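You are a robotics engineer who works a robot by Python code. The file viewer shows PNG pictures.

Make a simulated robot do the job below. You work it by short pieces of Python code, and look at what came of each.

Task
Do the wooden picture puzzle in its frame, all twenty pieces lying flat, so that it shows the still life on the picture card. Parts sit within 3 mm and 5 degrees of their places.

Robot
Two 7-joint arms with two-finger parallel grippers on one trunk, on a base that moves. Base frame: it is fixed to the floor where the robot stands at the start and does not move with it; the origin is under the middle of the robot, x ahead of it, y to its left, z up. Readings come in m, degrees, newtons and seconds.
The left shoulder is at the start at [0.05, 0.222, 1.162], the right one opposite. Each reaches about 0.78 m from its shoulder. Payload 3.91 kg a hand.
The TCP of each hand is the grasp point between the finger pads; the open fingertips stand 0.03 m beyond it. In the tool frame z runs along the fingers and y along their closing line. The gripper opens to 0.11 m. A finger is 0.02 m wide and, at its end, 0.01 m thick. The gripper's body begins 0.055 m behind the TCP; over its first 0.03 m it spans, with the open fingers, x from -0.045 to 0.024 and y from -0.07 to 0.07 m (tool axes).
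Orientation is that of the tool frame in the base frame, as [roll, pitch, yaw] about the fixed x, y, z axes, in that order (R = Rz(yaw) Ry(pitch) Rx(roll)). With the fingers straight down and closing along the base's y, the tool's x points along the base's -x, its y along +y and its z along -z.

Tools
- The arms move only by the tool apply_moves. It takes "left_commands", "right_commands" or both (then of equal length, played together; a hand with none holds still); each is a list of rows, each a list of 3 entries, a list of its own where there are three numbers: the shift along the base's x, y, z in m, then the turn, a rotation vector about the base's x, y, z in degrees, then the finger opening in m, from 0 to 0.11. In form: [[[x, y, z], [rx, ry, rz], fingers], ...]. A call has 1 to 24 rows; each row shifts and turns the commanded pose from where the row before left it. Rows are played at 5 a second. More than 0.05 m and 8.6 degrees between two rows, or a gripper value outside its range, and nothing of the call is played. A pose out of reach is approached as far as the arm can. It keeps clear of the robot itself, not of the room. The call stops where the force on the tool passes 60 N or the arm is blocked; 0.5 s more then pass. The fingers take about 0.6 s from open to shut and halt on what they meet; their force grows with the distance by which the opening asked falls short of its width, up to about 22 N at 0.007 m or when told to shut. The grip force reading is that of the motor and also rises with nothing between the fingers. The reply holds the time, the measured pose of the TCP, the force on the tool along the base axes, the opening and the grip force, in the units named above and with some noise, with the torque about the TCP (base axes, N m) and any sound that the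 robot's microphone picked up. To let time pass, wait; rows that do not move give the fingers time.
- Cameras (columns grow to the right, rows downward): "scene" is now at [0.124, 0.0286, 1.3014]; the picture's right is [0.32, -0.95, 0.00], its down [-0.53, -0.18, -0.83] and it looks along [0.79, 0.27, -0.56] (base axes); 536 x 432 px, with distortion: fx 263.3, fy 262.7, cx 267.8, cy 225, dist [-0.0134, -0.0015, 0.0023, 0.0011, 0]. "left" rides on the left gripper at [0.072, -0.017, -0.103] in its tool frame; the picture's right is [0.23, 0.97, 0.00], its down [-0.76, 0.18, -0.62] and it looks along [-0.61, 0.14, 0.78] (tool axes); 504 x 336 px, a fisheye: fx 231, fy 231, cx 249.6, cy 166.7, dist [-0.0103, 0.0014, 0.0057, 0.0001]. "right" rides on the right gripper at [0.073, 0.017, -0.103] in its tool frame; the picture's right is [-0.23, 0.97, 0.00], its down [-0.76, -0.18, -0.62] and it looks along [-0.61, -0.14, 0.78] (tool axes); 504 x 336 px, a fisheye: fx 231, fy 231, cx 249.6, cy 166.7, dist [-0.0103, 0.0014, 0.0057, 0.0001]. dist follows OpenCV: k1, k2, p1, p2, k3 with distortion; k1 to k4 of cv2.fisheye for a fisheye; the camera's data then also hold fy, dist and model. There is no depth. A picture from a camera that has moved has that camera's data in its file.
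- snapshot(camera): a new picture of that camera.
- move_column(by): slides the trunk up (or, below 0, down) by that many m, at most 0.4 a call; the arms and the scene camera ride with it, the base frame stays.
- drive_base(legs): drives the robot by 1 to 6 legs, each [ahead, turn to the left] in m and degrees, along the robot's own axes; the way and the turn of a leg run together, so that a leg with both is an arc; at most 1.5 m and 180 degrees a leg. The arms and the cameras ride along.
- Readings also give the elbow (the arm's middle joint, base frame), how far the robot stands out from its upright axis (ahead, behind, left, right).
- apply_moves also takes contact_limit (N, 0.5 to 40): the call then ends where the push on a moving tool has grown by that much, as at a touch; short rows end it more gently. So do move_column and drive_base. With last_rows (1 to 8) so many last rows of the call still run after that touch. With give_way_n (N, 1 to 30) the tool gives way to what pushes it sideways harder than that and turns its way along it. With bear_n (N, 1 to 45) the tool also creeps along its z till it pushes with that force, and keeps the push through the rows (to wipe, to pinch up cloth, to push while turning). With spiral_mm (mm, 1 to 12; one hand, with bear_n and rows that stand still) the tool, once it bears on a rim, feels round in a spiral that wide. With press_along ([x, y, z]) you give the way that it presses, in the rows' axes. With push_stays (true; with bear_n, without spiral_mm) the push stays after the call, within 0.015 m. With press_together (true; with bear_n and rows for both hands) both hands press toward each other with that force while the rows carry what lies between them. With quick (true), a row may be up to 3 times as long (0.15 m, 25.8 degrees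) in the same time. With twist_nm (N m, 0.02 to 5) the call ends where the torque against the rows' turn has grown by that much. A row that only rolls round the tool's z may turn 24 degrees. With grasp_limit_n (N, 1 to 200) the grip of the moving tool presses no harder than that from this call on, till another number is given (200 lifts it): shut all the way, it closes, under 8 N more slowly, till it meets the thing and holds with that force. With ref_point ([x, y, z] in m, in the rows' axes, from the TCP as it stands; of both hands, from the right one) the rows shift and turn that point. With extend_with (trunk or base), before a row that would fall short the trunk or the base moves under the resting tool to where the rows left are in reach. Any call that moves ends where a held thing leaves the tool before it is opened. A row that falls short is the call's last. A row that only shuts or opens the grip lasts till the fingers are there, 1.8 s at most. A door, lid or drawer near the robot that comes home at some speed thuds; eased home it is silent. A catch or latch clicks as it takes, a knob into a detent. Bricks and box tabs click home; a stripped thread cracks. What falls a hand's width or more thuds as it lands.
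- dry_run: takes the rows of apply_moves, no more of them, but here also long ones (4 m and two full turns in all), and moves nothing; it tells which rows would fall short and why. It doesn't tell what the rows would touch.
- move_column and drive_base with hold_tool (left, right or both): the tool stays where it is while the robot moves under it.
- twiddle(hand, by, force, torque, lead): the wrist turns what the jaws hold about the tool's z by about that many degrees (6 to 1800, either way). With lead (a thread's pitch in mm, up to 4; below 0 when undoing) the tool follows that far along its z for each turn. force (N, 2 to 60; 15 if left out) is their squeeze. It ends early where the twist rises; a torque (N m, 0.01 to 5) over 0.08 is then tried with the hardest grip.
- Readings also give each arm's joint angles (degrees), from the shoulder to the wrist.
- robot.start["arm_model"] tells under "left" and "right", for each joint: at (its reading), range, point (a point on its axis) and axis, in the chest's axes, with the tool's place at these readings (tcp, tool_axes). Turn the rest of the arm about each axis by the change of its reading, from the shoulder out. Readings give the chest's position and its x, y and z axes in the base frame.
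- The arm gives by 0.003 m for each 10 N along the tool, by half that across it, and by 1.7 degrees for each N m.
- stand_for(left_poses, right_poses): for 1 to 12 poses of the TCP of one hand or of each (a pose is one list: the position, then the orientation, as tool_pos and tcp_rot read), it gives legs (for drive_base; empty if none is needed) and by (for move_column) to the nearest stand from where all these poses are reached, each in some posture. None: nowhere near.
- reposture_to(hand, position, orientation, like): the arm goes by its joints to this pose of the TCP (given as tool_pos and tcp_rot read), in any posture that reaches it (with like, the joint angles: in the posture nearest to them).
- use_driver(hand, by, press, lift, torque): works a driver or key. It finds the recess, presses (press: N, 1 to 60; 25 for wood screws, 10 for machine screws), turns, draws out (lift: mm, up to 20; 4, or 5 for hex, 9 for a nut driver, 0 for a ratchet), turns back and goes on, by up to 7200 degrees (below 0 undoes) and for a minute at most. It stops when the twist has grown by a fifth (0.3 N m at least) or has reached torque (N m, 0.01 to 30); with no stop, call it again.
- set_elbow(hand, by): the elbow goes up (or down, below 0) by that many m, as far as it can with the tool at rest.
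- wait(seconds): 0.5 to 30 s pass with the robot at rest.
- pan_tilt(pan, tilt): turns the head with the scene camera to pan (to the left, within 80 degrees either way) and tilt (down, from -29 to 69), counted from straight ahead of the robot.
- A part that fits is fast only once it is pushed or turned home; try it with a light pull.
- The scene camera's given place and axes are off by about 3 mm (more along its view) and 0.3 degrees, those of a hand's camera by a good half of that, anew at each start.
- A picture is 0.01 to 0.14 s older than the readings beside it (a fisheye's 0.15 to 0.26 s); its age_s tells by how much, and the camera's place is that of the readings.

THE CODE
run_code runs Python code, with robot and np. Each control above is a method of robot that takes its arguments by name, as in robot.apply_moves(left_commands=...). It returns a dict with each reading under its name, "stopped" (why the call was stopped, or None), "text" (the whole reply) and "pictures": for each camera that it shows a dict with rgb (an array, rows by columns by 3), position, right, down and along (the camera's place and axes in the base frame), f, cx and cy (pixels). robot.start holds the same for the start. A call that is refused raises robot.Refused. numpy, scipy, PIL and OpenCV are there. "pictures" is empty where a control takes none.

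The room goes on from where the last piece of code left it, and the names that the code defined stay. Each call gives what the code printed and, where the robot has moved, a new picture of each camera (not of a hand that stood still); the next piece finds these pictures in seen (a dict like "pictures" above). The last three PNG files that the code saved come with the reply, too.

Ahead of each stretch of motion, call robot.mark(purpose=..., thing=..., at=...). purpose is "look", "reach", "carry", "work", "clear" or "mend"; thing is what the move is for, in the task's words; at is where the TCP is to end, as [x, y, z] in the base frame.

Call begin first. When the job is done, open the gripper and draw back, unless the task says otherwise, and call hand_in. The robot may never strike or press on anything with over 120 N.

Request:
begin()

```text
The code runs in /workdir/runs/start0.
clock: 0.0
left_tool_pos: [0.4396, 0.2876, 0.9935]
left_tcp_rot: [-179.9, -0.1, -179.9]
left_ft_force: [-0.3, -0.2, -1.0]
left_ft_torque: [0.02, -0.02, -0.02]
left_gripper_width: 0.11
left_gripper_force: 0.1
left_joint angles: [56.9, 50.3, -41.0, 102.9, 73.3, -115.1, 39.9]
left_elbow: [0.2247, 0.4443, 1.0656]
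right_tool_pos: [0.3222, -0.1149, 1.0444]
right_tcp_rot: [-180.0, -0.1, 180.0]
right_ft_force: [-0.6, 0.4, 0.5]
right_ft_torque: [-0.02, 0.01, 0.02]
right_gripper_width: 0.11
right_gripper_force: 0.0
right_joint angles: [84.5, 37.4, -68.2, 126.1, -82.5, 107.5, -90.9]
right_elbow: [0.2975, -0.3865, 1.1451]
trunk travel left (down, up): [-0.404, 0.078]
robot x, y, heading: [0.0003, 0.0031, 0.0]
stands out: [0.488, 0.293, 0.518, 0.455]
chest position: [-0.0011, -0.0006, 1.1628]
chest axes: [[1.0, 0.0, 0.0], [0.0, 1.0, 0.0], [0.0, 0.0, 1.0]]
head pan, tilt: [18.9, 33.8]
at 0 s; pictures: scene, right, left
```

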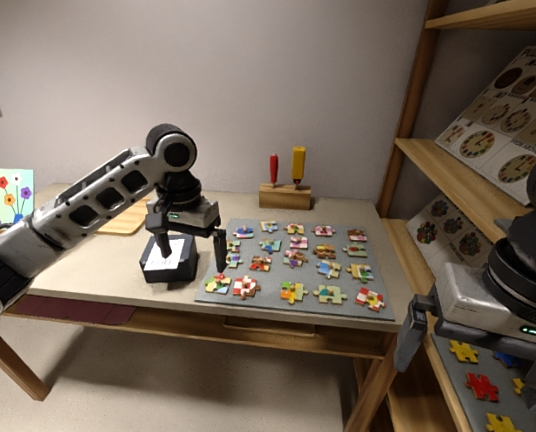

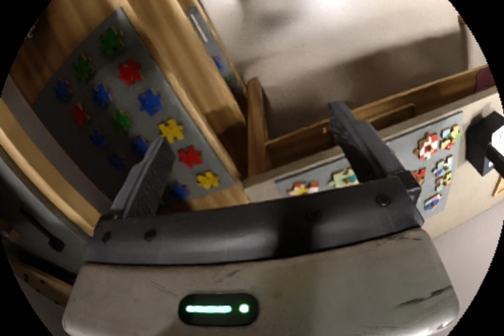

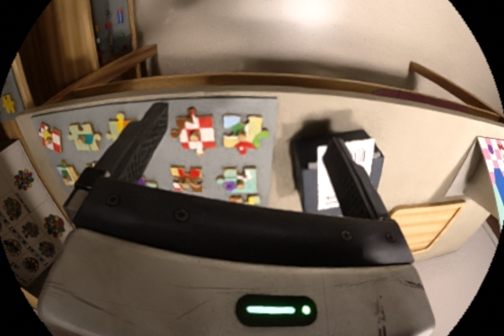

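```python
import numpy as np, cv2, json
from PIL import Image
print(robot.start.keys())
print(robot.start['text'])
for k,v in robot.start['pictures'].items():
    print(k,{a:(b if a!='rgb' else b.shape) for a,b in v.items()})
print(robot.start['arm_model'])
def save(img,name,s=1,crop=None):
    if crop is not None:
        x0,y0,x1,y1=crop; img=img[y0:y1,x0:x1]
    if s!=1: img=cv2.resize(img,None,fx=s,fy=s,interpolation=cv2.INTER_CUBIC)
    Image.fromarray(np.clip(img,0,255).astype(np.uint8)).save(name)
save(robot.start['pictures']['scene']['rgb'],'a.png',2.5)
save(robot.start['pictures']['left']['rgb'],'b.png',2.5)
print([m for m in dir(robot) if not m.startswith('_')])
```

```text
dict_keys(['stopped', 'text', 'clock', 'left_tool_pos', 'left_tcp_rot', 'left_ft_force', 'left_ft_torque', 'left_gripper_width', 'left_gripper_force', 'left_joint angles', 'left_elbow', 'right_tool_pos', 'right_tcp_rot', 'right_ft_force', 'right_ft_torque', 'right_gripper_width', 'right_gripper_force', 'right_joint angles', 'right_elbow', 'trunk travel left (down, up)', 'robot x, y, heading', 'stands out', 'chest position', 'chest axes', 'head pan, tilt', 'pictures', 'arm_model'])
clock: 0.0
left_tool_pos: [0.4396, 0.2876, 0.9935]
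left_tcp_rot: [-179.9, -0.1, -179.9]
left_ft_force: [-0.3, -0.2, -1.0]
left_ft_torque: [0.02, -0.02, -0.02]
left_gripper_width: 0.11
left_gripper_force: 0.1
left_joint angles: [56.9, 50.3, -41.0, 102.9, 73.3, -115.1, 39.9]
left_elbow: [0.2247, 0.4443, 1.0656]
right_tool_pos: [0.3222, -0.1149, 1.0444]
right_tcp_rot: [-180.0, -0.1, 180.0]
right_ft_force: [-0.6, 0.4, 0.5]
right_ft_torque: [-0.02, 0.01, 0.02]
right_gripper_width: 0.11
right_gripper_force: 0.0
right_joint angles: [84.5, 37.4, -68.2, 126.1, -82.5, 107.5, -90.9]
right_elbow: [0.2975, -0.3865, 1.1451]
trunk travel left (down, up): [-0.404, 0.078]
robot x, y, heading: [0.0003, 0.0031, 0.0]
stands out: [0.488, 0.293, 0.518, 0.455]
chest position: [-0.0011, -0.0006, 1.1628]
chest axes: [[1.0, 0.0, 0.0], [0.0, 1.0, 0.0], [0.0, 0.0, 1.0]]
head pan, tilt: [18.9, 33.8]
scene {'position': array([0.124 , 0.0286, 1.3014]), 'right': array([ 0.3232, -0.9463,  0.    ]), 'down': array([-0.5261, -0.1797, -0.8312]), 'along': array([ 0.7866,  0.2686, -0.556 ]), 'f': 263.3, 'cx': 267.8, 'cy': 225.0, 'fy': 262.7, 'dist': array([-0.0134, -0.0015,  0.0023,  0.0011,  0.    ]), 'model': 'radial', 'age_s': 0.042, 'rgb': (432, 536, 3)}
right {'position': array([ 0.2495, -0.0971,  1.1467]), 'right': array([0.2269, 0.9739, 0.0012]), 'down': array([ 0.7616, -0.1782,  0.6229]), 'along': array([ 0.6069, -0.1405, -0.7823]), 'f': 231.0, 'cx': 249.6, 'cy': 166.7, 'fy': 231.0, 'dist': array([-0.0103,  0.0014,  0.0057,  0.0001]), 'model': 'fisheye', 'age_s': 0.168, 'rgb': (336, 504, 3)}
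left {'position': array([0.368 , 0.2711, 1.0973]), 'right': array([-2.270e-01,  9.739e-01, -5.000e-04]), 'down': array([0.7624, 0.1781, 0.622 ]), 'along': array([ 0.6059,  0.1408, -0.7829]), 'f': 231.0, 'cx': 249.6, 'cy': 166.7, 'fy': 231.0, 'dist': array([-0.0103,  0.0014,  0.0057,  0.0001]), 'model': 'fisheye', 'age_s': 0.21, 'rgb': (336, 504, 3)}
{'left': {'at': [56.89, 50.35, -41.04, 102.95, 73.31, -115.13, 39.92], 'range': [[-66.0, 170.0], [-23.0, 147.0], [-147.0, 147.0], [2.0, 144.0], [-164.0, 164.0], [-115.0, 115.0], [-172.0, 172.0]], 'point': [[0.05, 0.1578, 0.0], [0.05, 0.2222, 0.0], [0.0977, 0.291, -0.0311], [0.2258, 0.443, -0.0966], [0.3039, 0.4026, -0.0627], [0.4399, 0.2888, 0.0205], [0.4399, 0.2888, -0.0345]], 'axis': [[0.0, -1.0, 0.0], [0.5463, 0.0, 0.8376], [-0.5345, -0.77, 0.3486], [0.1277, -0.4813, -0.8672], [-0.6945, 0.5808, -0.4246], [-0.6416, -0.7671, 0.0], [0.0001, 0.0, 1.0]], 'slides': [False, False, False, False, False, False, False], 'tcp': [0.4399, 0.2889, -0.1695], 'tool_axes': [[-1.0, -0.0001, 0.0001], [-0.0001, 1.0, 0.0], [-0.0001, 0.0, -1.0]]}, 'right': {'at': [84.48, 37.37, -68.15, 126.1, -82.49, 107.49, -90.89], 'range': [[-66.0, 170.0], [-23.0, 147.0], [-147.0, 147.0], [2.0, 144.0], [-164.0, 164.0], [-115.0, 115.0], [-172.0, 172.0]], 'point': [[0.05, -0.1578, 0.0], [0.05, -0.2222, 0.0], [0.1206, -0.2764, -0.0068], [0.2974, -0.3881, -0.0164], [0.3186, -0.3013, 0.0138], [0.3217, -0.1146, 0.0726], [0.3217, -0.1146, 0.0176]], 'axis': [[0.0, -1.0, 0.0], [-0.0962, 0.0, -0.9954], [0.7911, -0.6069, -0.0765], [-0.1355, -0.2958, 0.9456], [0.0158, 0.9536, 0.3005], [-0.9999, 0.0165, 0.0002], [-0.0002, 0.0, -1.0]], 'slides': [False, False, False, False, False, False, False], 'tcp': [0.3217, -0.1146, -0.1174], 'tool_axes': [[-1.0, 0.001, 0.0002], [0.001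, 1.0, 0.0], [-0.0002, 0.0, -1.0]]}}
['Refused', 'start']
at 0 s; pictures: a.png, b.png
```

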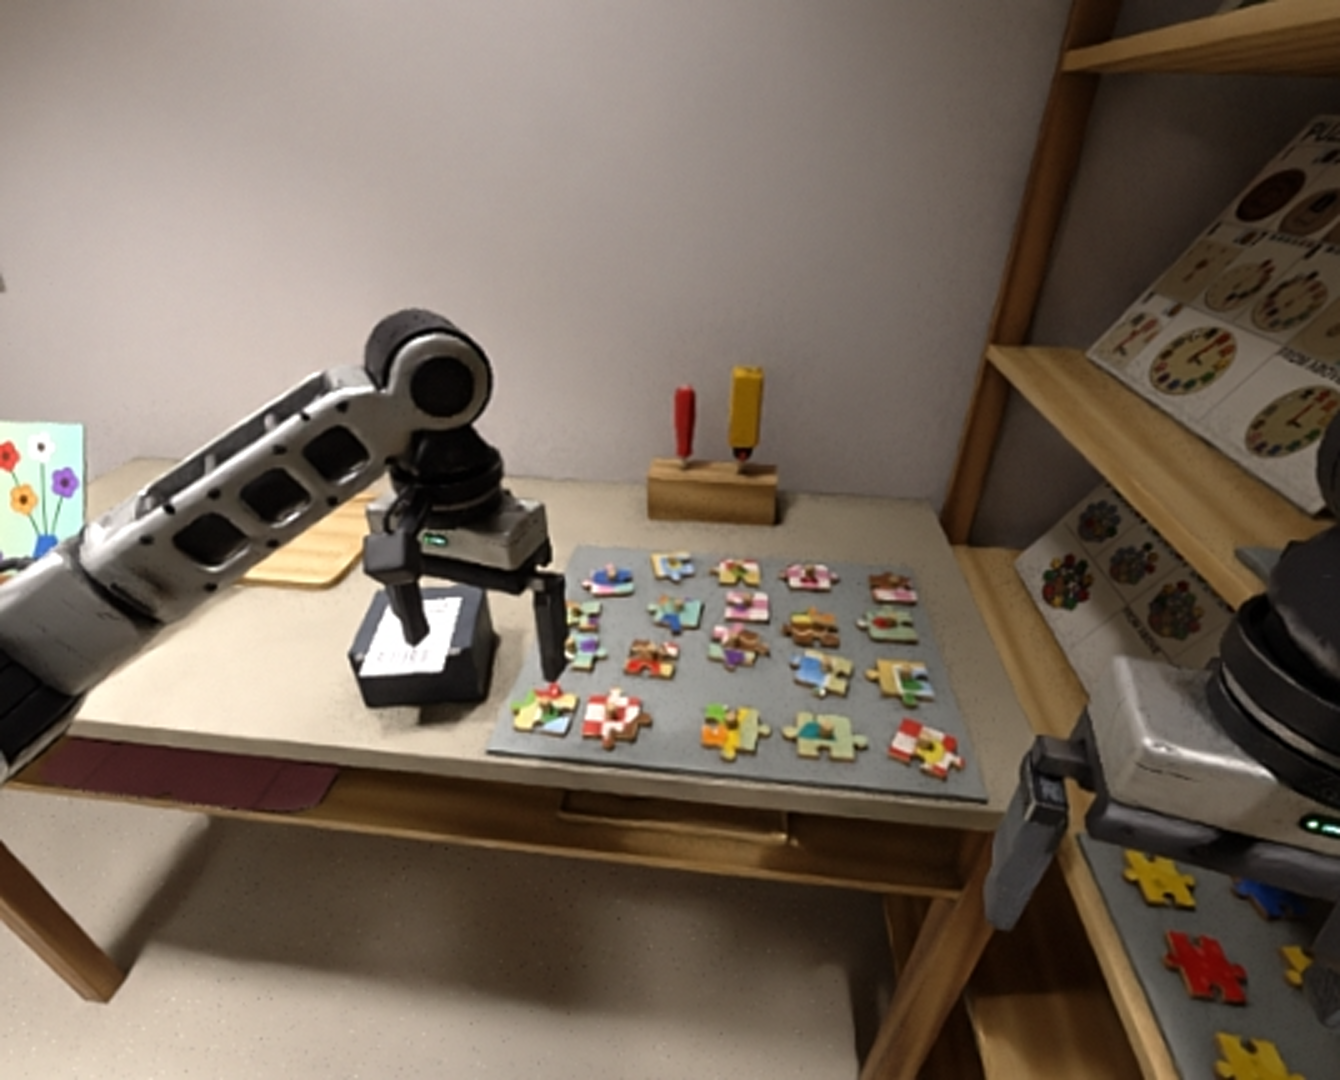

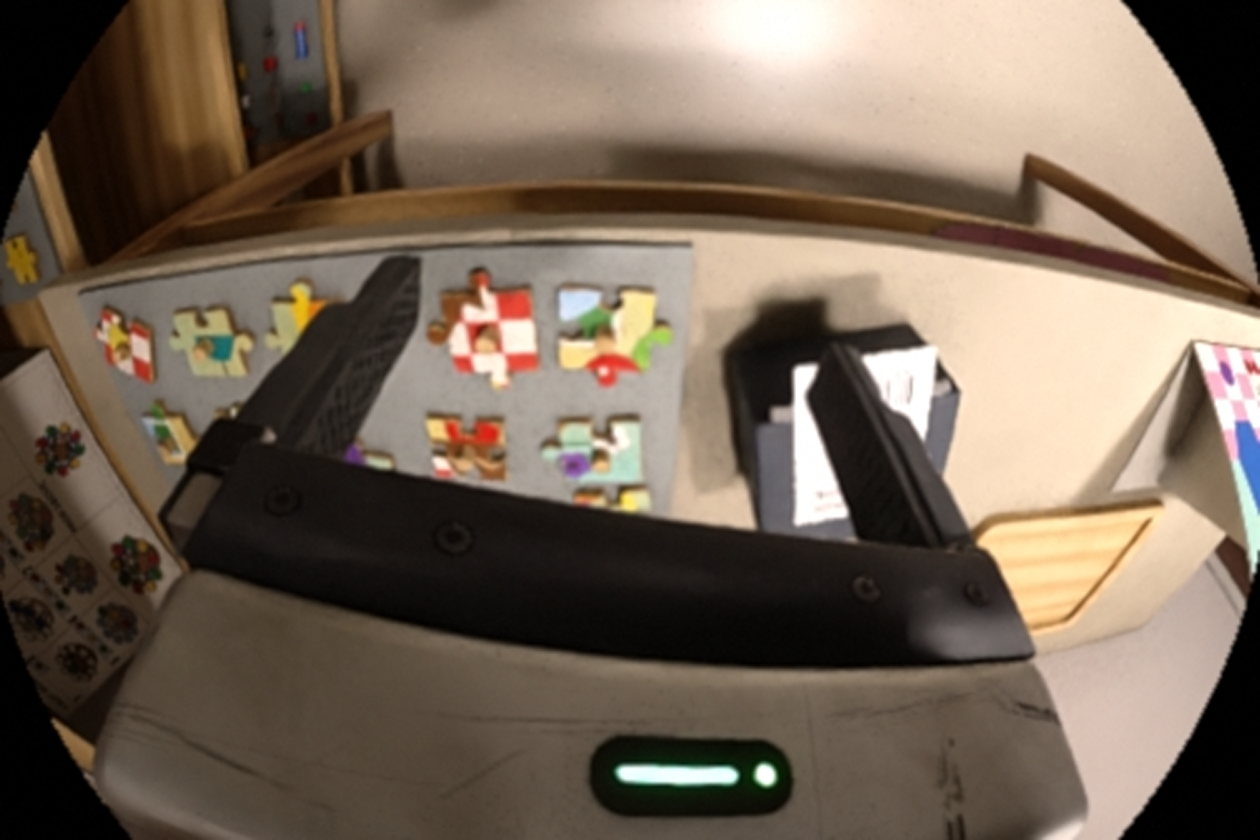

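```python
from scipy.spatial.transform import Rotation as Rot
def camR(c):
    R=np.array([c['right'],c['down'],c['along']],float).T
    u,s,vt=np.linalg.svd(R); return u@vt
def proj(c,P):
    P=np.asarray(P,float); sh=P.shape[:-1]
    X=(P.reshape(-1,3)-c['position'])@camR(c)
    d=c['dist']
    if c['model']=='fisheye':
        r=np.hypot(X[:,0],X[:,1])+1e-12; th=np.arctan2(r,X[:,2])
        td=th*(1+d[0]*th**2+d[1]*th**4+d[2]*th**6+d[3]*th**8)
        x=X[:,0]/r*td; y=X[:,1]/r*td
    else:
        z=np.maximum(X[:,2],1e-3)
        a=X[:,0]/z; b=X[:,1]/z; r2=np.minimum(a*a+b*b,5)
        k=1+d[0]*r2+d[1]*r2**2+d[4]*r2**3
        x=a*k+2*d[2]*a*b+d[3]*(r2+2*a*a); y=b*k+d[2]*(r2+2*b*b)+2*d[3]*a*b
    return np.stack([c['f']*x+c['cx'],c['fy']*y+c['cy']],-1).reshape(sh+(2,))
def ray(c,uv):
    uv=np.asarray(uv,float); sh=uv.shape[:-1]; uv=uv.reshape(-1,2)
    x=(uv[:,0]-c['cx'])/c['f']; y=(uv[:,1]-c['cy'])/c['fy']; d=c['dist']
    if c['model']=='fisheye':
        td=np.hypot(x,y)+1e-12; th=td.copy()
        for i in range(20): th=td/(1+d[0]*th**2+d[1]*th**4+d[2]*th**6+d[3]*th**8)
        V=np.stack([x/td*np.sin(th),y/td*np.sin(th),np.cos(th)],-1)
    else:
        a=x.copy(); b=y.copy()
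        for i in range(20):
            r2=a*a+b*b; k=1+d[0]*r2+d[1]*r2**2+d[4]*r2**3
            a,b=(x-2*d[2]*a*b-d[3]*(r2+2*a*a))/k,(y-d[2]*(r2+2*b*b)-2*d[3]*a*b)/k
        V=np.stack([a,b,np.ones_like(a)],-1); V/=np.linalg.norm(V,axis=1,keepdims=True)
    return (V@camR(c).T).reshape(sh+(3,))
def onz(c,uv,z):
    V=ray(c,uv); t=(z-c['position'][2])/V[...,2]
    return c['position']+V*t[...,None]
def tri(obs):
    A=np.zeros((3,3)); b=np.zeros(3)
    for c,uv in obs:
        v=ray(c,uv); M=np.eye(3)-np.outer(v,v); A+=M; b+=M@c['position']
    P=np.linalg.solve(A,b)
    return P,[np.round(proj(c,P)-uv,1) for c,uv in obs]
def ortho(c,xr,yr,z,res=0.001,interp=cv2.INTER_CUBIC,img=None):
    # picture: up = +x, left = +y
    xs=np.arange(xr[1],xr[0],-res); ys=np.arange(yr[1],yr[0],-res)
    Xg,Yg=np.meshgrid(xs,ys,indexing='ij')
    uv=proj(c,np.stack([Xg,Yg,np.full_like(Xg,z)],-1)).astype(np.float32)
    return cv2.remap(c['rgb'] if img is None else img,uv[...,0],uv[...,1],interp)
np.set_printoptions(precision=4,suppress=True,linewidth=150)
S0=robot.start['pictures']['scene']; L0=robot.start['pictures']['left']; R0=robot.start['pictures']['right']
k=lambda u,v:(np.array([u,v])+.5)/2.5-.5
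print(tri([(S0,k(487,750)),(L0,k(692,245))]))
print(tri([(S0,k(986,799)),(L0,k(80,292))]))
print(tri([(S0,k(615,708)),(L0,k(486,341))]))
for uv in [(575,547),(920,560),(325,586),(245,582),(365,495),(140,458),(935,500),(1000,830),(70,730)]:
    print(uv,onz(S0,k(*uv),0.85))
```

```text
(array([0.4723, 0.3341, 0.7978]), [array([ 0.4, -0.2]), array([ 0.6, -0.4])])
(array([ 0.569 , -0.1192,  0.8006]), [array([ 0.3, -1.2]), array([ 0.5, -1.3])])
(array([0.5482, 0.2313, 0.8156]), [array([ 0.2, -0.3]), array([ 0.3, -0.6])])
(575, 547) [0.7588 0.3744 0.85  ]
(920, 560) [ 0.8704 -0.0448  0.85  ]
(325, 586) [0.5861 0.6169 0.85  ]
(245, 582) [0.5617 0.7145 0.85  ]
(365, 495) [0.7896 0.7302 0.85  ]
(140, 458) [0.7788 1.1802 0.85  ]
(935, 500) [ 1.0428 -0.0617  0.85  ]
(1000, 830) [ 0.4952 -0.1125  0.85  ]
(70, 730) [0.3313 0.6745 0.85  ]
at 0 s; pictures: none, as the robot has not moved
```

```python
robot.mark(purpose="look",thing="picture card and frame",at=[0.4396,0.2876,0.9935])
r=robot.pan_tilt(pan=55,tilt=30)
print(r['text'])
S1=robot.snapshot(camera='scene')['pictures']['scene']
save(S1['rgb'],'a.png',2.5)
save(ortho(S0,(0.3,1.2),(-0.3,1.0),0.8,0.001),'b.png')
```

```text
clock: 1.4
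left_tool_pos: [0.4396, 0.2876, 0.9935]
left_tcp_rot: [-179.9, -0.1, -179.9]
left_ft_force: [-0.1, -0.2, -0.3]
left_ft_torque: [0.0, 0.0, 0.01]
left_gripper_width: 0.11
left_gripper_force: 0.1
left_joint angles: [56.9, 50.4, -41.0, 102.9, 73.3, -115.1, 39.9]
left_elbow: [0.2247, 0.4443, 1.0656]
right_tool_pos: [0.3222, -0.1149, 1.0444]
right_tcp_rot: [-180.0, -0.1, 180.0]
right_ft_force: [-0.1, -0.6, -1.0]
right_ft_torque: [0.01, -0.04, 0.0]
right_gripper_width: 0.11
right_gripper_force: 0.1
right_joint angles: [84.5, 37.4, -68.2, 126.1, -82.5, 107.5, -90.9]
right_elbow: [0.2975, -0.3865, 1.1451]
trunk travel left (down, up): [-0.404, 0.078]
robot x, y, heading: [0.0003, 0.0031, 0.0]
stands out: [0.488, 0.293, 0.518, 0.455]
chest position: [-0.0011, -0.0006, 1.1628]
chest axes: [[1.0, 0.0, 0.0], [0.0, 1.0, 0.0], [0.0, 0.0, 1.0]]
head pan, tilt: [54.9, 30.1]
at 1 s; pictures: scene, a.png, b.png
```

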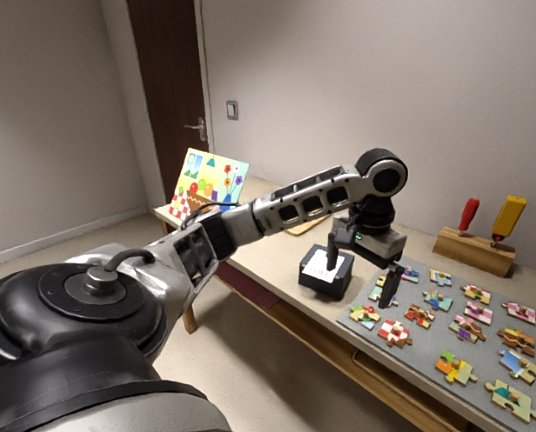

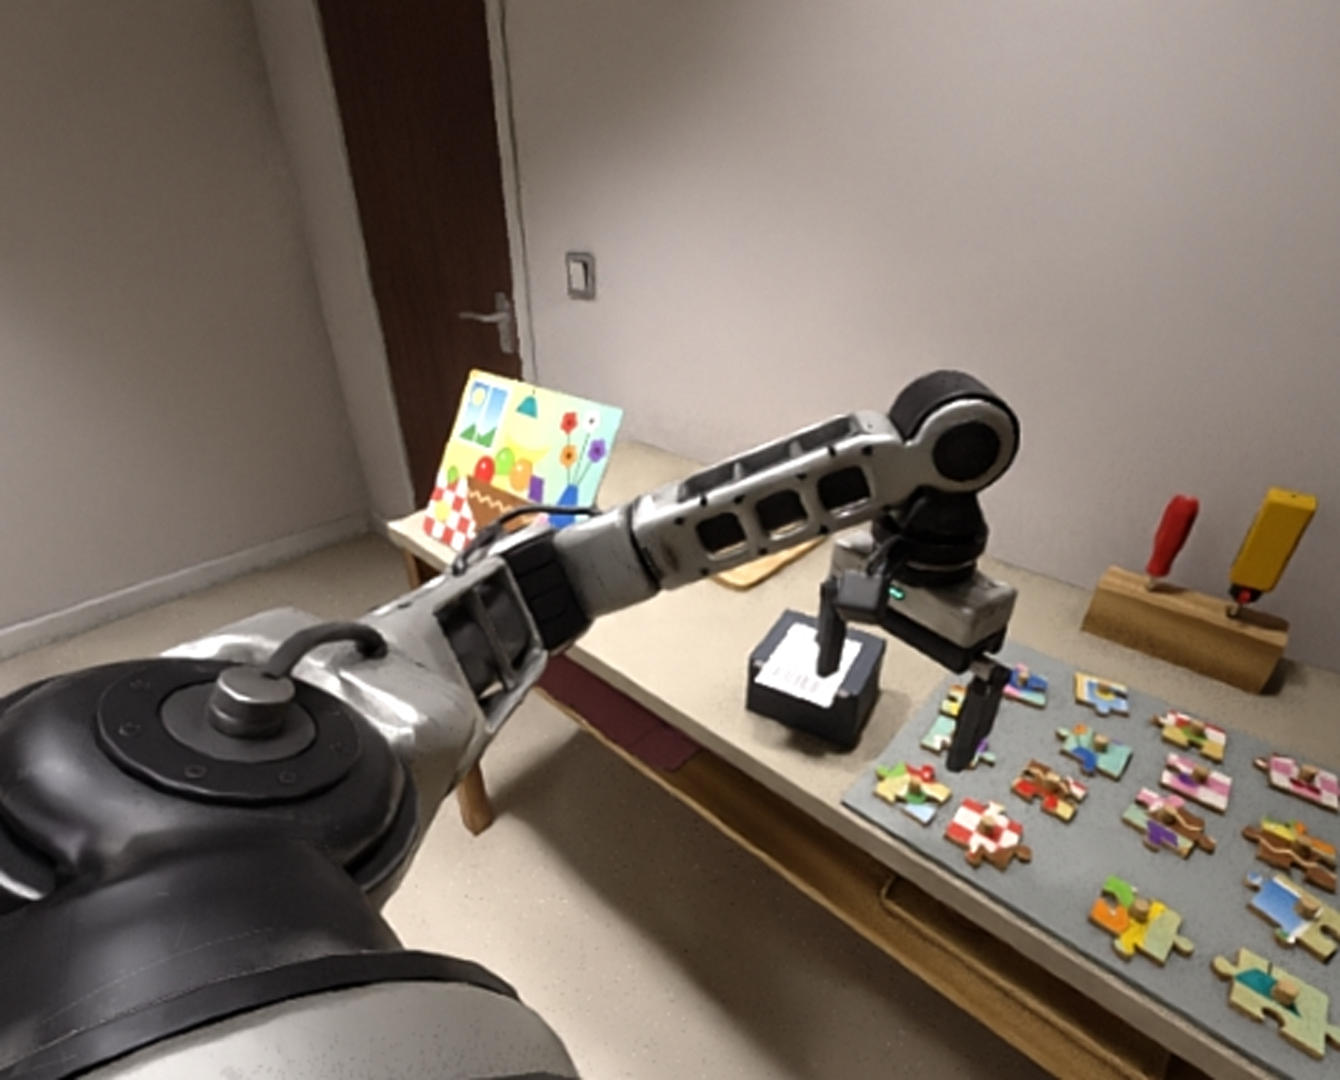

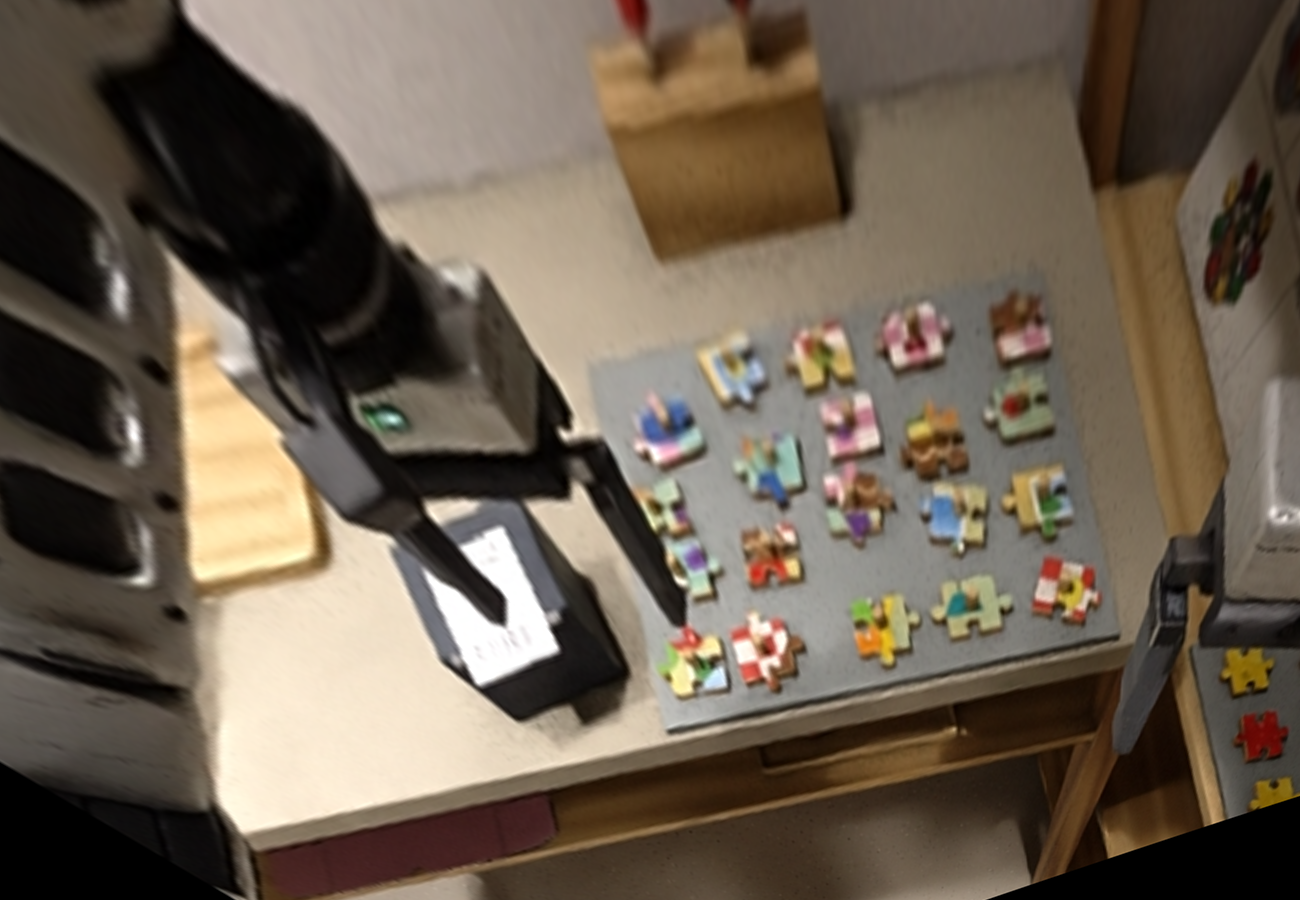

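```python
def snap(cam,n=4):
    cs=[robot.snapshot(camera=cam)['pictures'][cam] for i in range(n)]
    c=dict(cs[-1]); c['rgb']=np.mean([x['rgb'].astype(np.float32) for x in cs],0)
    c['all']=cs
    for key in ('position','right','down','along'): c[key]=np.mean([x[key] for x in cs],0)
    return c
L1=snap('left',6); S1=snap('scene',6)
print([x['position'] for x in L1['all']]); print([x['along'] for x in L1['all']])
print(np.std([x['rgb'].astype(float) for x in L1['all']],0).mean())
save(L1['rgb'],'a.png',8,(150,85,290,210))
save(S1['rgb'],'b.png',8,(160,140,260,230))
save(S1['rgb'],'c.png',6,(330,250,536,432))
M0=np.array([0.4723,0.3341]); U=np.array([0.209,-0.978]); U/=np.linalg.norm(U); V=np.array([-U[1],U[0]])
def W(u,v,z): return list(M0+u*U+v*V)+[z]
for name,pts in dict(all=[(-.545,.415),(.43,.33),(.04,.05)],frame=[(-.545,.415),(-.345,.415),(-.545,.265),(-.345,.265)],mat=[(.43,.33),(.04,.33),(.04,.05),(.43,.05)],half=[(-.545,.415),(.1,.3)]).items():
  for h in ('left','right'):
    try:
        r=robot.stand_for(**{h+'_poses':[W(u,v,0.85)+[180,0,180] for u,v in pts]})
        print(name,h,r['text'] if r else r)
    except Exception as e: print(name,h,e)
```

```text
[array([0.368 , 0.2711, 1.0974]), array([0.368 , 0.2711, 1.0974]), array([0.368 , 0.2711, 1.0974]), array([0.368 , 0.2711, 1.0974]), array([0.368 , 0.2711, 1.0974]), array([0.368 , 0.2711, 1.0974])]
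[array([ 0.6059,  0.1408, -0.7829]), array([ 0.6059,  0.1408, -0.7829]), array([ 0.6059,  0.1408, -0.7829]), array([ 0.6059,  0.1408, -0.7829]), array([ 0.6059,  0.1408, -0.7829]), array([ 0.6059,  0.1408, -0.7829])]
3.516352763623648
all left legs: None
by: None
all right legs: None
by: None
frame left legs: [[0.0, 66.8], [0.5712, 0.0], [0.0, -96.8]]
by: -0.3
frame right legs: [[0.0, 77.5], [0.6915, 0.0], [0.0, 12.5]]
by: 0.0
mat left legs: [[0.0, 18.4], [0.2372, 0.0], [0.0, -78.4]]
by: 0.0
mat right legs: [[0.0, 33.7], [0.2704, 0.0], [0.0, 26.3]]
by: 0.0
half left legs: [[0.0, 66.8], [0.5712, 0.0], [0.0, -126.8]]
by: -0.3
half right legs: [[0.0, 66.8], [0.5712, 0.0], [0.0, 23.2]]
by: -0.3
at 1 s; pictures: scene, a.png, b.png, c.png
```

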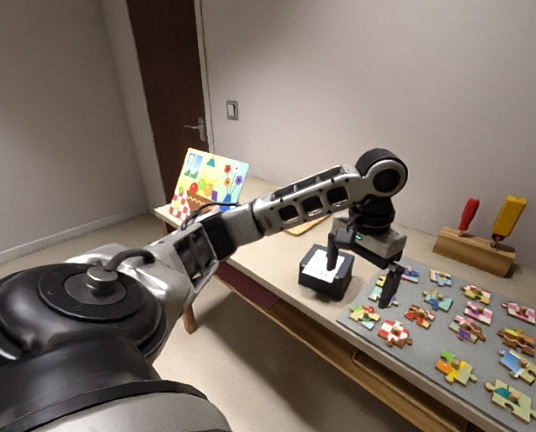

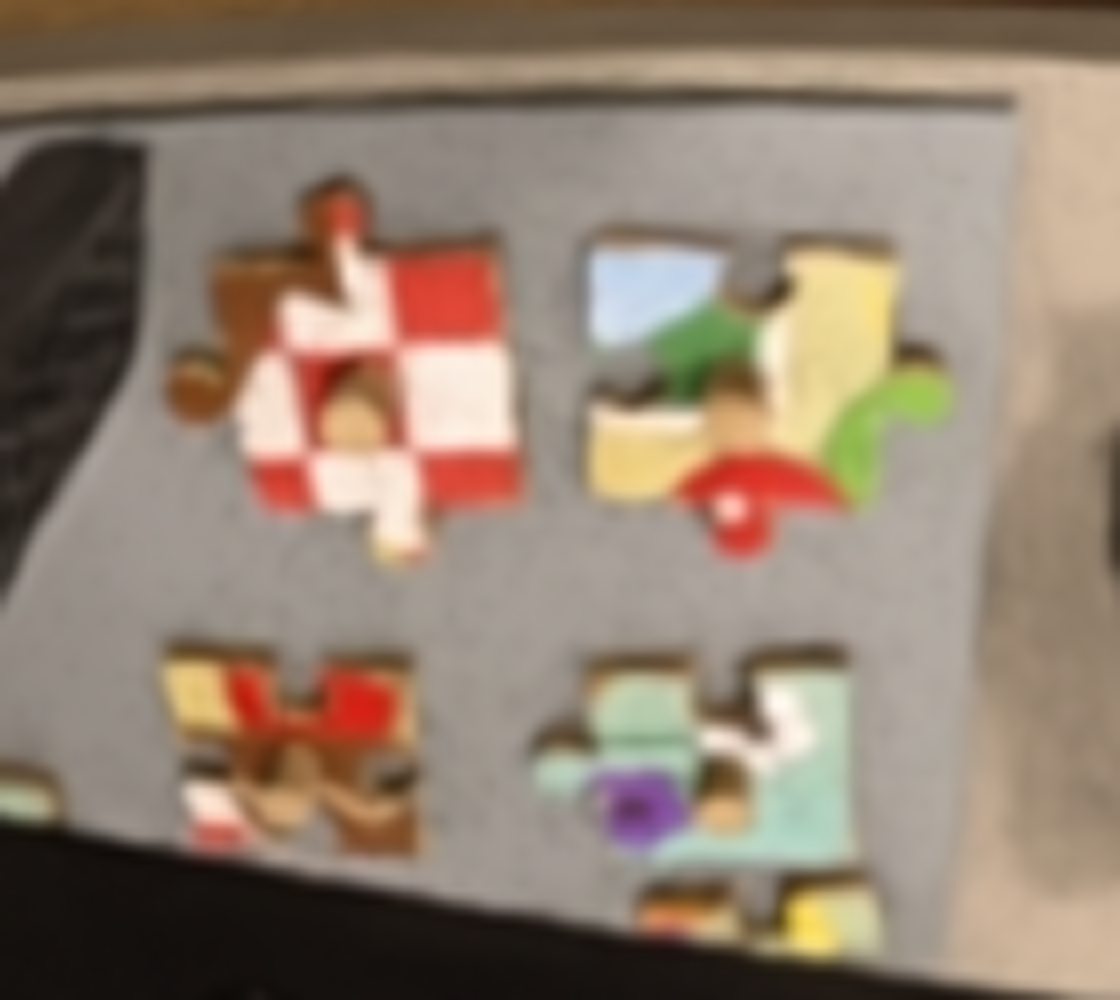

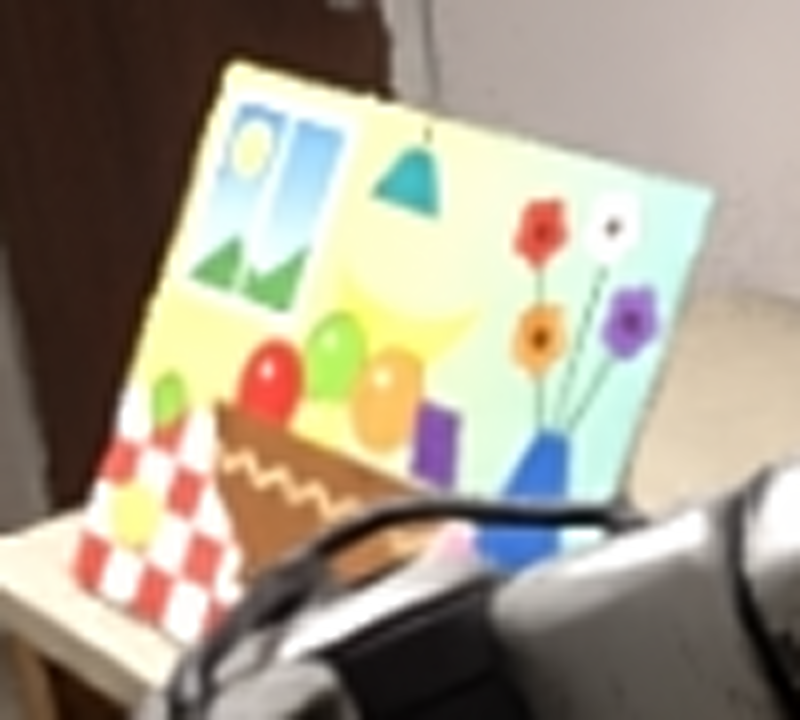

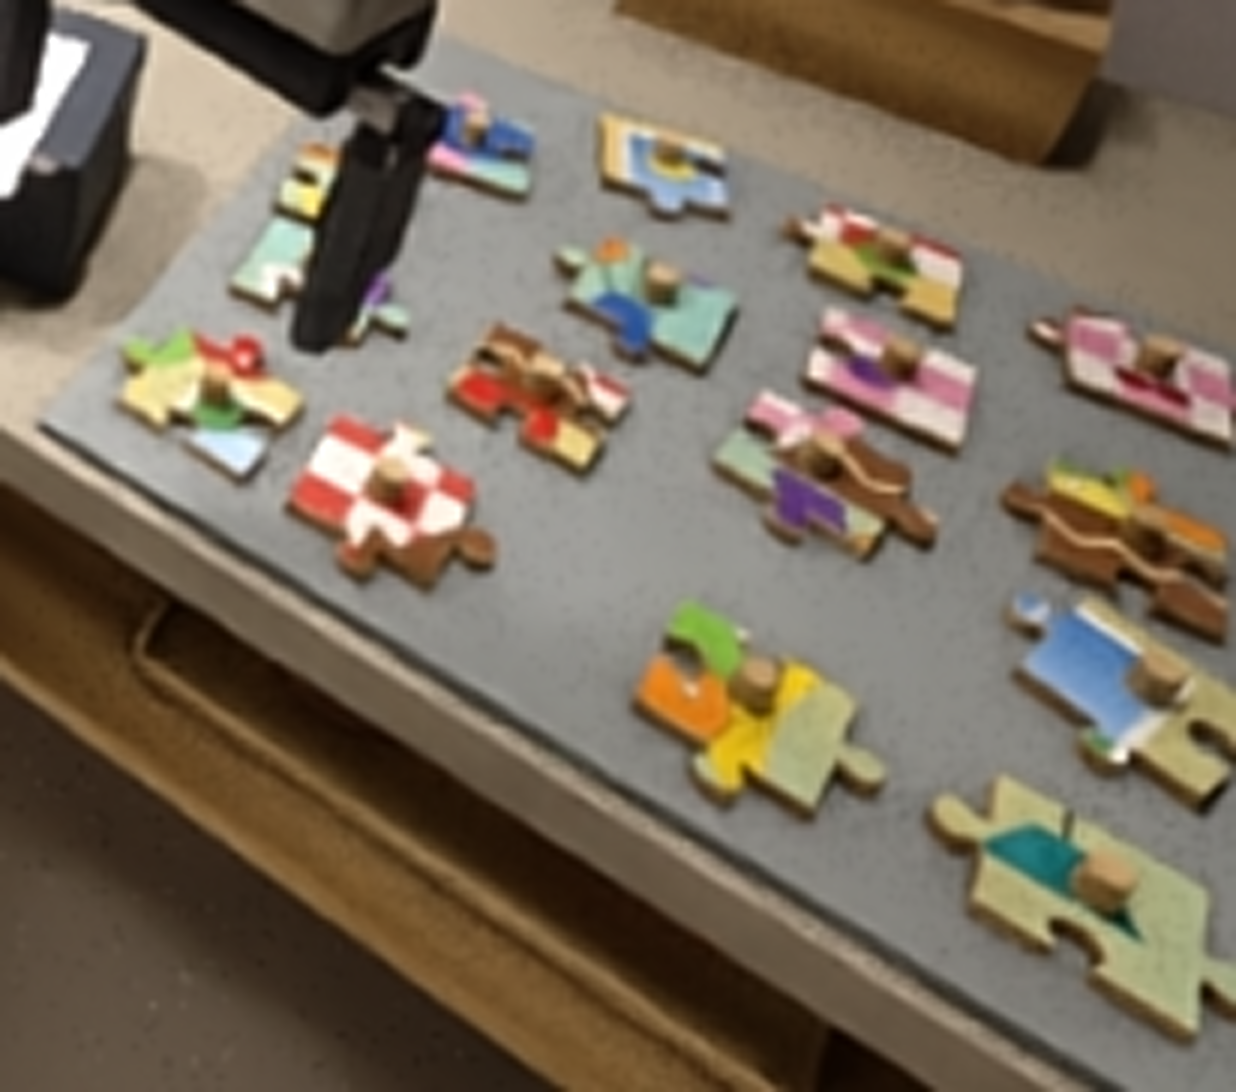

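```python
def standpos(legs,x=0.0,y=0.0,h=0.0):
    for a,t in legs:
        if abs(t)<1e-6: x+=a*np.cos(np.radians(h)); y+=a*np.sin(np.radians(h))
        else:
            R=a/np.radians(t); x+=R*(np.sin(np.radians(h+t))-np.sin(np.radians(h))); y-=R*(np.cos(np.radians(h+t))-np.cos(np.radians(h)))
        h+=t
    return x,y,h
def uv(p): d=np.asarray(p)[...,:2]-M0; return np.stack([d@U,d@V],-1)
for u in (-0.4,-0.25,-0.1,0.1):
  for v in (0.4,0.5,0.55,0.6,0.65,0.7):
    r=robot.stand_for(right_poses=[W(u,v,0.95)+[180,0,180]])
    if r['legs'] is None: print(u,v,None); continue
    x,y,h=standpos(r['legs']); print(u,v,uv([x,y]),round(h),r['by'])
for c in (R0,L0):
  for p in [(150,0),(250,0),(350,0),(420,0),(462,15)]:
    print(p,onz(c,p,0.0),onz(c,p,0.3))
save(snap('right',4)['rgb']*1.3,'a.png',2.5)
```

```text
-0.4 0.4 [-0.2542 -0.2757] 90 0.0
-0.4 0.5 [-0.4742 -0.2284] 90 0.0
-0.4 0.55 [-0.4742 -0.2284] 90 0.0
-0.4 0.6 None
-0.4 0.65 None
-0.4 0.7 None
-0.25 0.4 [-0.3276 -0.26  ] 60 0.0
-0.25 0.5 [-0.0915 -0.2331] 90 0.0
-0.25 0.55 None
-0.25 0.6 None
-0.25 0.65 None
-0.25 0.7 None
-0.1 0.4 [ 0.055  -0.2646] 90 0.0
-0.1 0.5 [-0.0915 -0.2331] 90 0.0
-0.1 0.55 [-0.0915 -0.2331] 90 0.0
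-0.1 0.6 None
-0.1 0.65 None
-0.1 0.7 None
0.1 0.4 [ 0.055  -0.2646] 60 0.0
0.1 0.5 [ 0.2176 -0.2227] 90 0.0
0.1 0.55 [ 0.2176 -0.2227] 90 0.0
0.1 0.6 None
0.1 0.65 None
0.1 0.7 None
(150, 0) [ 0.0341 -0.5364  0.    ] [ 0.0904 -0.4215  0.3   ]
(250, 0) [ 0.1919 -0.0804  0.    ] [ 0.207  -0.0848  0.3   ]
(350, 0) [0.2512 0.3996 0.    ] [0.2507 0.2697 0.3   ]
(420, 0) [0.2373 0.8423 0.    ] [0.2405 0.5966 0.3   ]
(462, 15) [0.2955 1.2034 0.    ] [0.2835 0.8631 0.3   ]
(150, 0) [ 0.3681 -0.1996  0.    ] [ 0.3681 -0.0709  0.3   ]
(250, 0) [0.3107 0.2589 0.    ] [0.3264 0.2623 0.3   ]
(350, 0) [0.1586 0.6958 0.    ] [0.2159 0.5797 0.3   ]
(420, 0) [-0.0402  1.0693  0.    ] [0.0714 0.8511 0.3   ]
(462, 15) [-0.1426  1.4028  0.    ] [-0.003   1.0934  0.3   ]
at 1 s; pictures: scene, a.png
```

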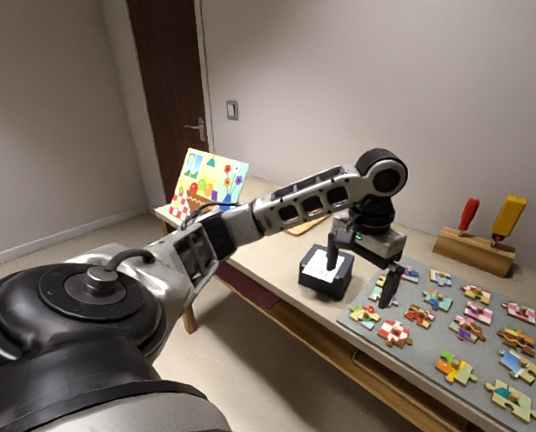

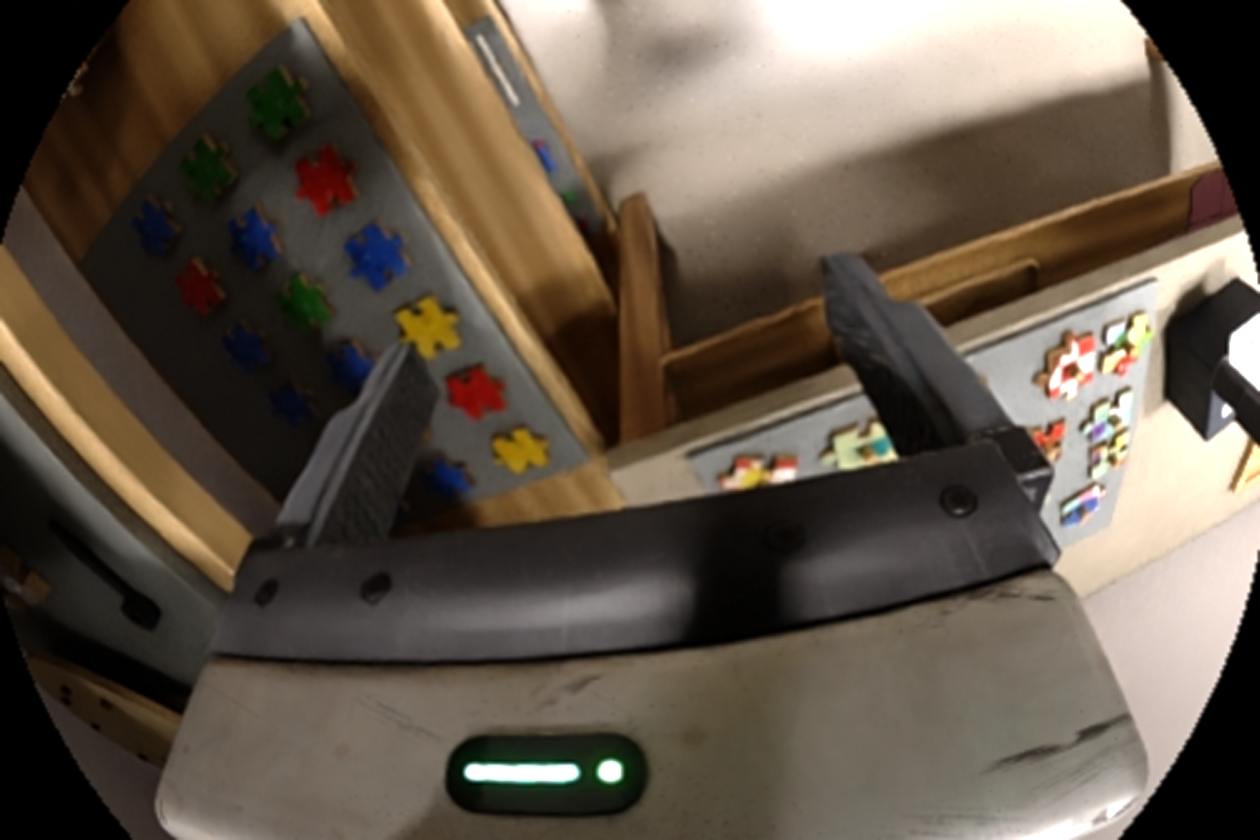

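```python
save(S0['rgb']*1.5,'a.png',4,(336,0,536,300))
def plane(c,p,q):
    n=np.cross(ray(c,p),ray(c,q)); n/=np.linalg.norm(n); return n,n@c['position']
def line(pl1,pl2):
    d=np.cross(pl1[0],pl2[0]); d/=np.linalg.norm(d)
    out=[]
    for x in (0.1,0.3,0.5,0.8,1.1):
        P=np.linalg.solve(np.array([pl1[0],pl2[0],[1,0,0]]),[pl1[1],pl2[1],x]); out.append(list(P)+list(uv(P)))
    return np.array(out)
print(line(plane(S0,k(990,348),k(1250,575)),plane(R0,k(0,290),k(240,585))))
print(line(plane(S0,k(955,548),k(1130,1000)),plane(R0,k(340,0),k(605,450))))
for z in (0.75,0.8,1.0,1.05,1.1,1.15,1.4):
  print(z,[uv(onz(S0,k(*p),z)) for p in [(990,348),(1250,575),(955,548),(1066,52),(1340,0)]])
```

```text
[[ 0.1    -0.563   0.9071  0.7995 -0.5516]
 [ 0.3    -0.3882  0.9906  0.6704 -0.3194]
 [ 0.5    -0.2134  1.0741  0.5412 -0.0873]
 [ 0.8     0.0489  1.1994  0.3474  0.2609]
 [ 1.1     0.3111  1.3246  0.1537  0.609 ]]
[[ 0.1    -0.2688  0.7908  0.5118 -0.4901]
 [ 0.3    -0.2305  0.7942  0.5161 -0.2865]
 [ 0.5    -0.1921  0.7976  0.5204 -0.0829]
 [ 0.8    -0.1347  0.8027  0.5269  0.2225]
 [ 1.1    -0.0772  0.8078  0.5334  0.5279]]
0.75 [array([0.9401, 1.6831]), array([0.9859, 0.4878]), array([0.5655, 0.5103]), array([-2.1809, -7.4604]), array([-2.4175, -4.7085])]
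0.8 [array([0.8754, 1.4938]), array([0.917 , 0.4069]), array([0.5347, 0.4274]), array([-1.9627, -6.8206]), array([-2.1778, -4.3182])]
1.0 [array([0.6163, 0.7366]), array([0.6414, 0.0833]), array([0.4116, 0.0956]), array([-1.0897, -4.2613]), array([-1.219 , -2.7571])]
1.05 [array([0.5516, 0.5473]), array([0.5725, 0.0024]), array([0.3808, 0.0126]), array([-0.8714, -3.6215]), array([-0.9793, -2.3668])]
1.1 [array([0.4868, 0.358 ]), array([ 0.5035, -0.0785]), array([ 0.35  , -0.0703]), array([-0.6532, -2.9817]), array([-0.7395, -1.9765])]
1.15 [array([0.4221, 0.1687]), array([ 0.4346, -0.1595]), array([ 0.3192, -0.1533]), array([-0.4349, -2.3418]), array([-0.4998, -1.5862])]
1.4 [array([ 0.0983, -0.7777]), array([ 0.0901, -0.564 ]), array([ 0.1653, -0.568 ]), array([0.6564, 0.8573]), array([0.6987, 0.3652])]
at 1 s; pictures: a.png
```

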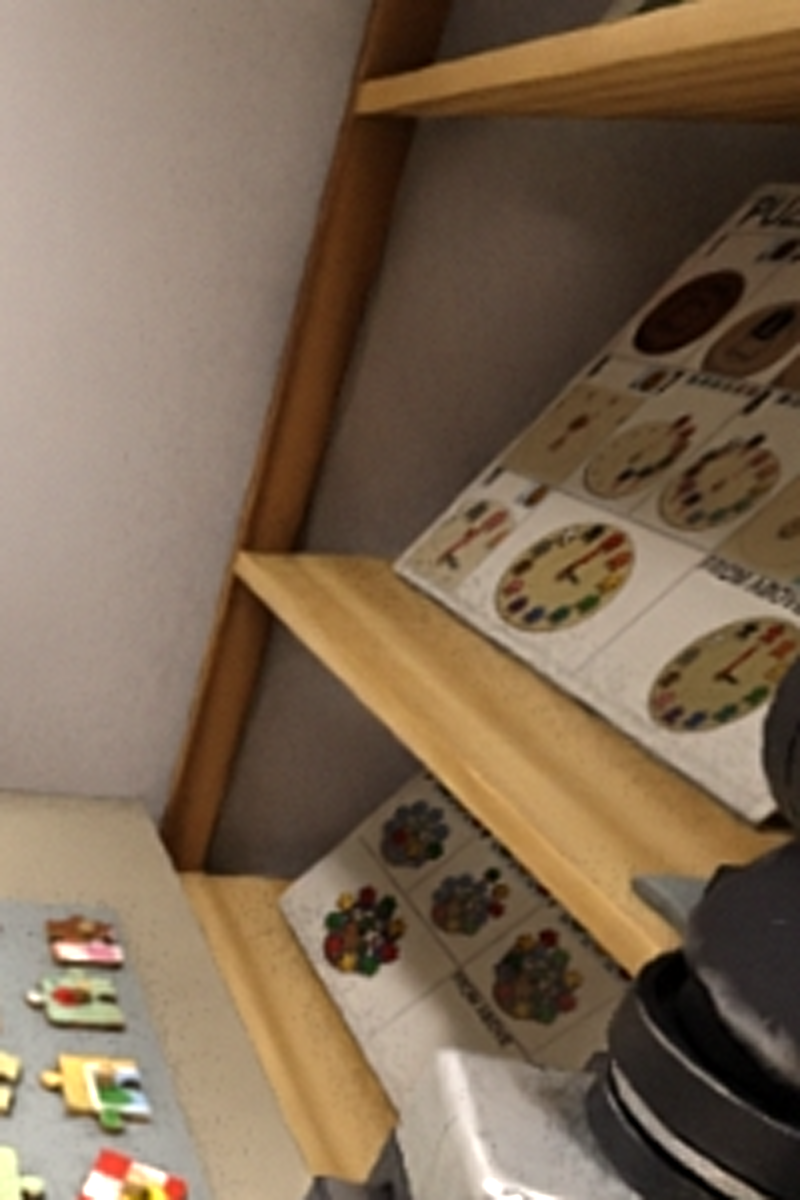

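```python
robot.mark(purpose="look",thing="frame and picture card",at=[0.3222,-0.1149,1.0444])
r=robot.pan_tilt(pan=-8,tilt=33)
S2=snap('scene',6)
robot.mark(purpose="reach",thing="puzzle pieces and frame",at=[0.43,0.33,1.044])
r=robot.drive_base(legs=[[0,20.8],[0.2043,35.2]])
print(r['text'])
S3=snap('scene',6); R3=snap('right',4)
save(S2['rgb'],'a.png',2.5); save(S3['rgb'],'b.png',2.5)
```

```text
clock: 6.5
left_tool_pos: [0.1461, 0.6508, 0.993]
left_tcp_rot: [179.9, -0.1, -122.7]
left_ft_force: [0.0, 0.0, 0.1]
left_ft_torque: [0.0, -0.01, 0.01]
left_gripper_width: 0.11
left_gripper_force: 0.2
left_joint angles: [56.9, 50.3, -41.0, 102.9, 73.3, -115.2, 39.9]
left_elbow: [-0.0981, 0.5541, 1.0658]
right_tool_pos: [0.423, 0.3333, 1.0449]
right_tcp_rot: [-179.9, 0.0, -122.6]
right_ft_force: [-0.2, 0.5, 0.1]
right_ft_torque: [0.01, -0.01, -0.02]
right_gripper_width: 0.11
right_gripper_force: 0.0
right_joint angles: [84.5, 37.4, -68.1, 126.1, -82.4, 107.5, -90.9]
right_elbow: [0.638, 0.1654, 1.1478]
trunk travel left (down, up): [-0.404, 0.078]
robot x, y, heading: [0.153, 0.1249, 57.3]
stands out: [0.488, 0.293, 0.517, 0.455]
chest position: [0.1533, 0.1244, 1.162]
chest axes: [[0.5383, 0.8428, 0.0002], [-0.8428, 0.5383, 0.0001], [0.0, -0.0003, 1.0]]
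head pan, tilt: [-8.0, 32.9]
at 6 s; pictures: scene, right, left, a.png, b.png
```

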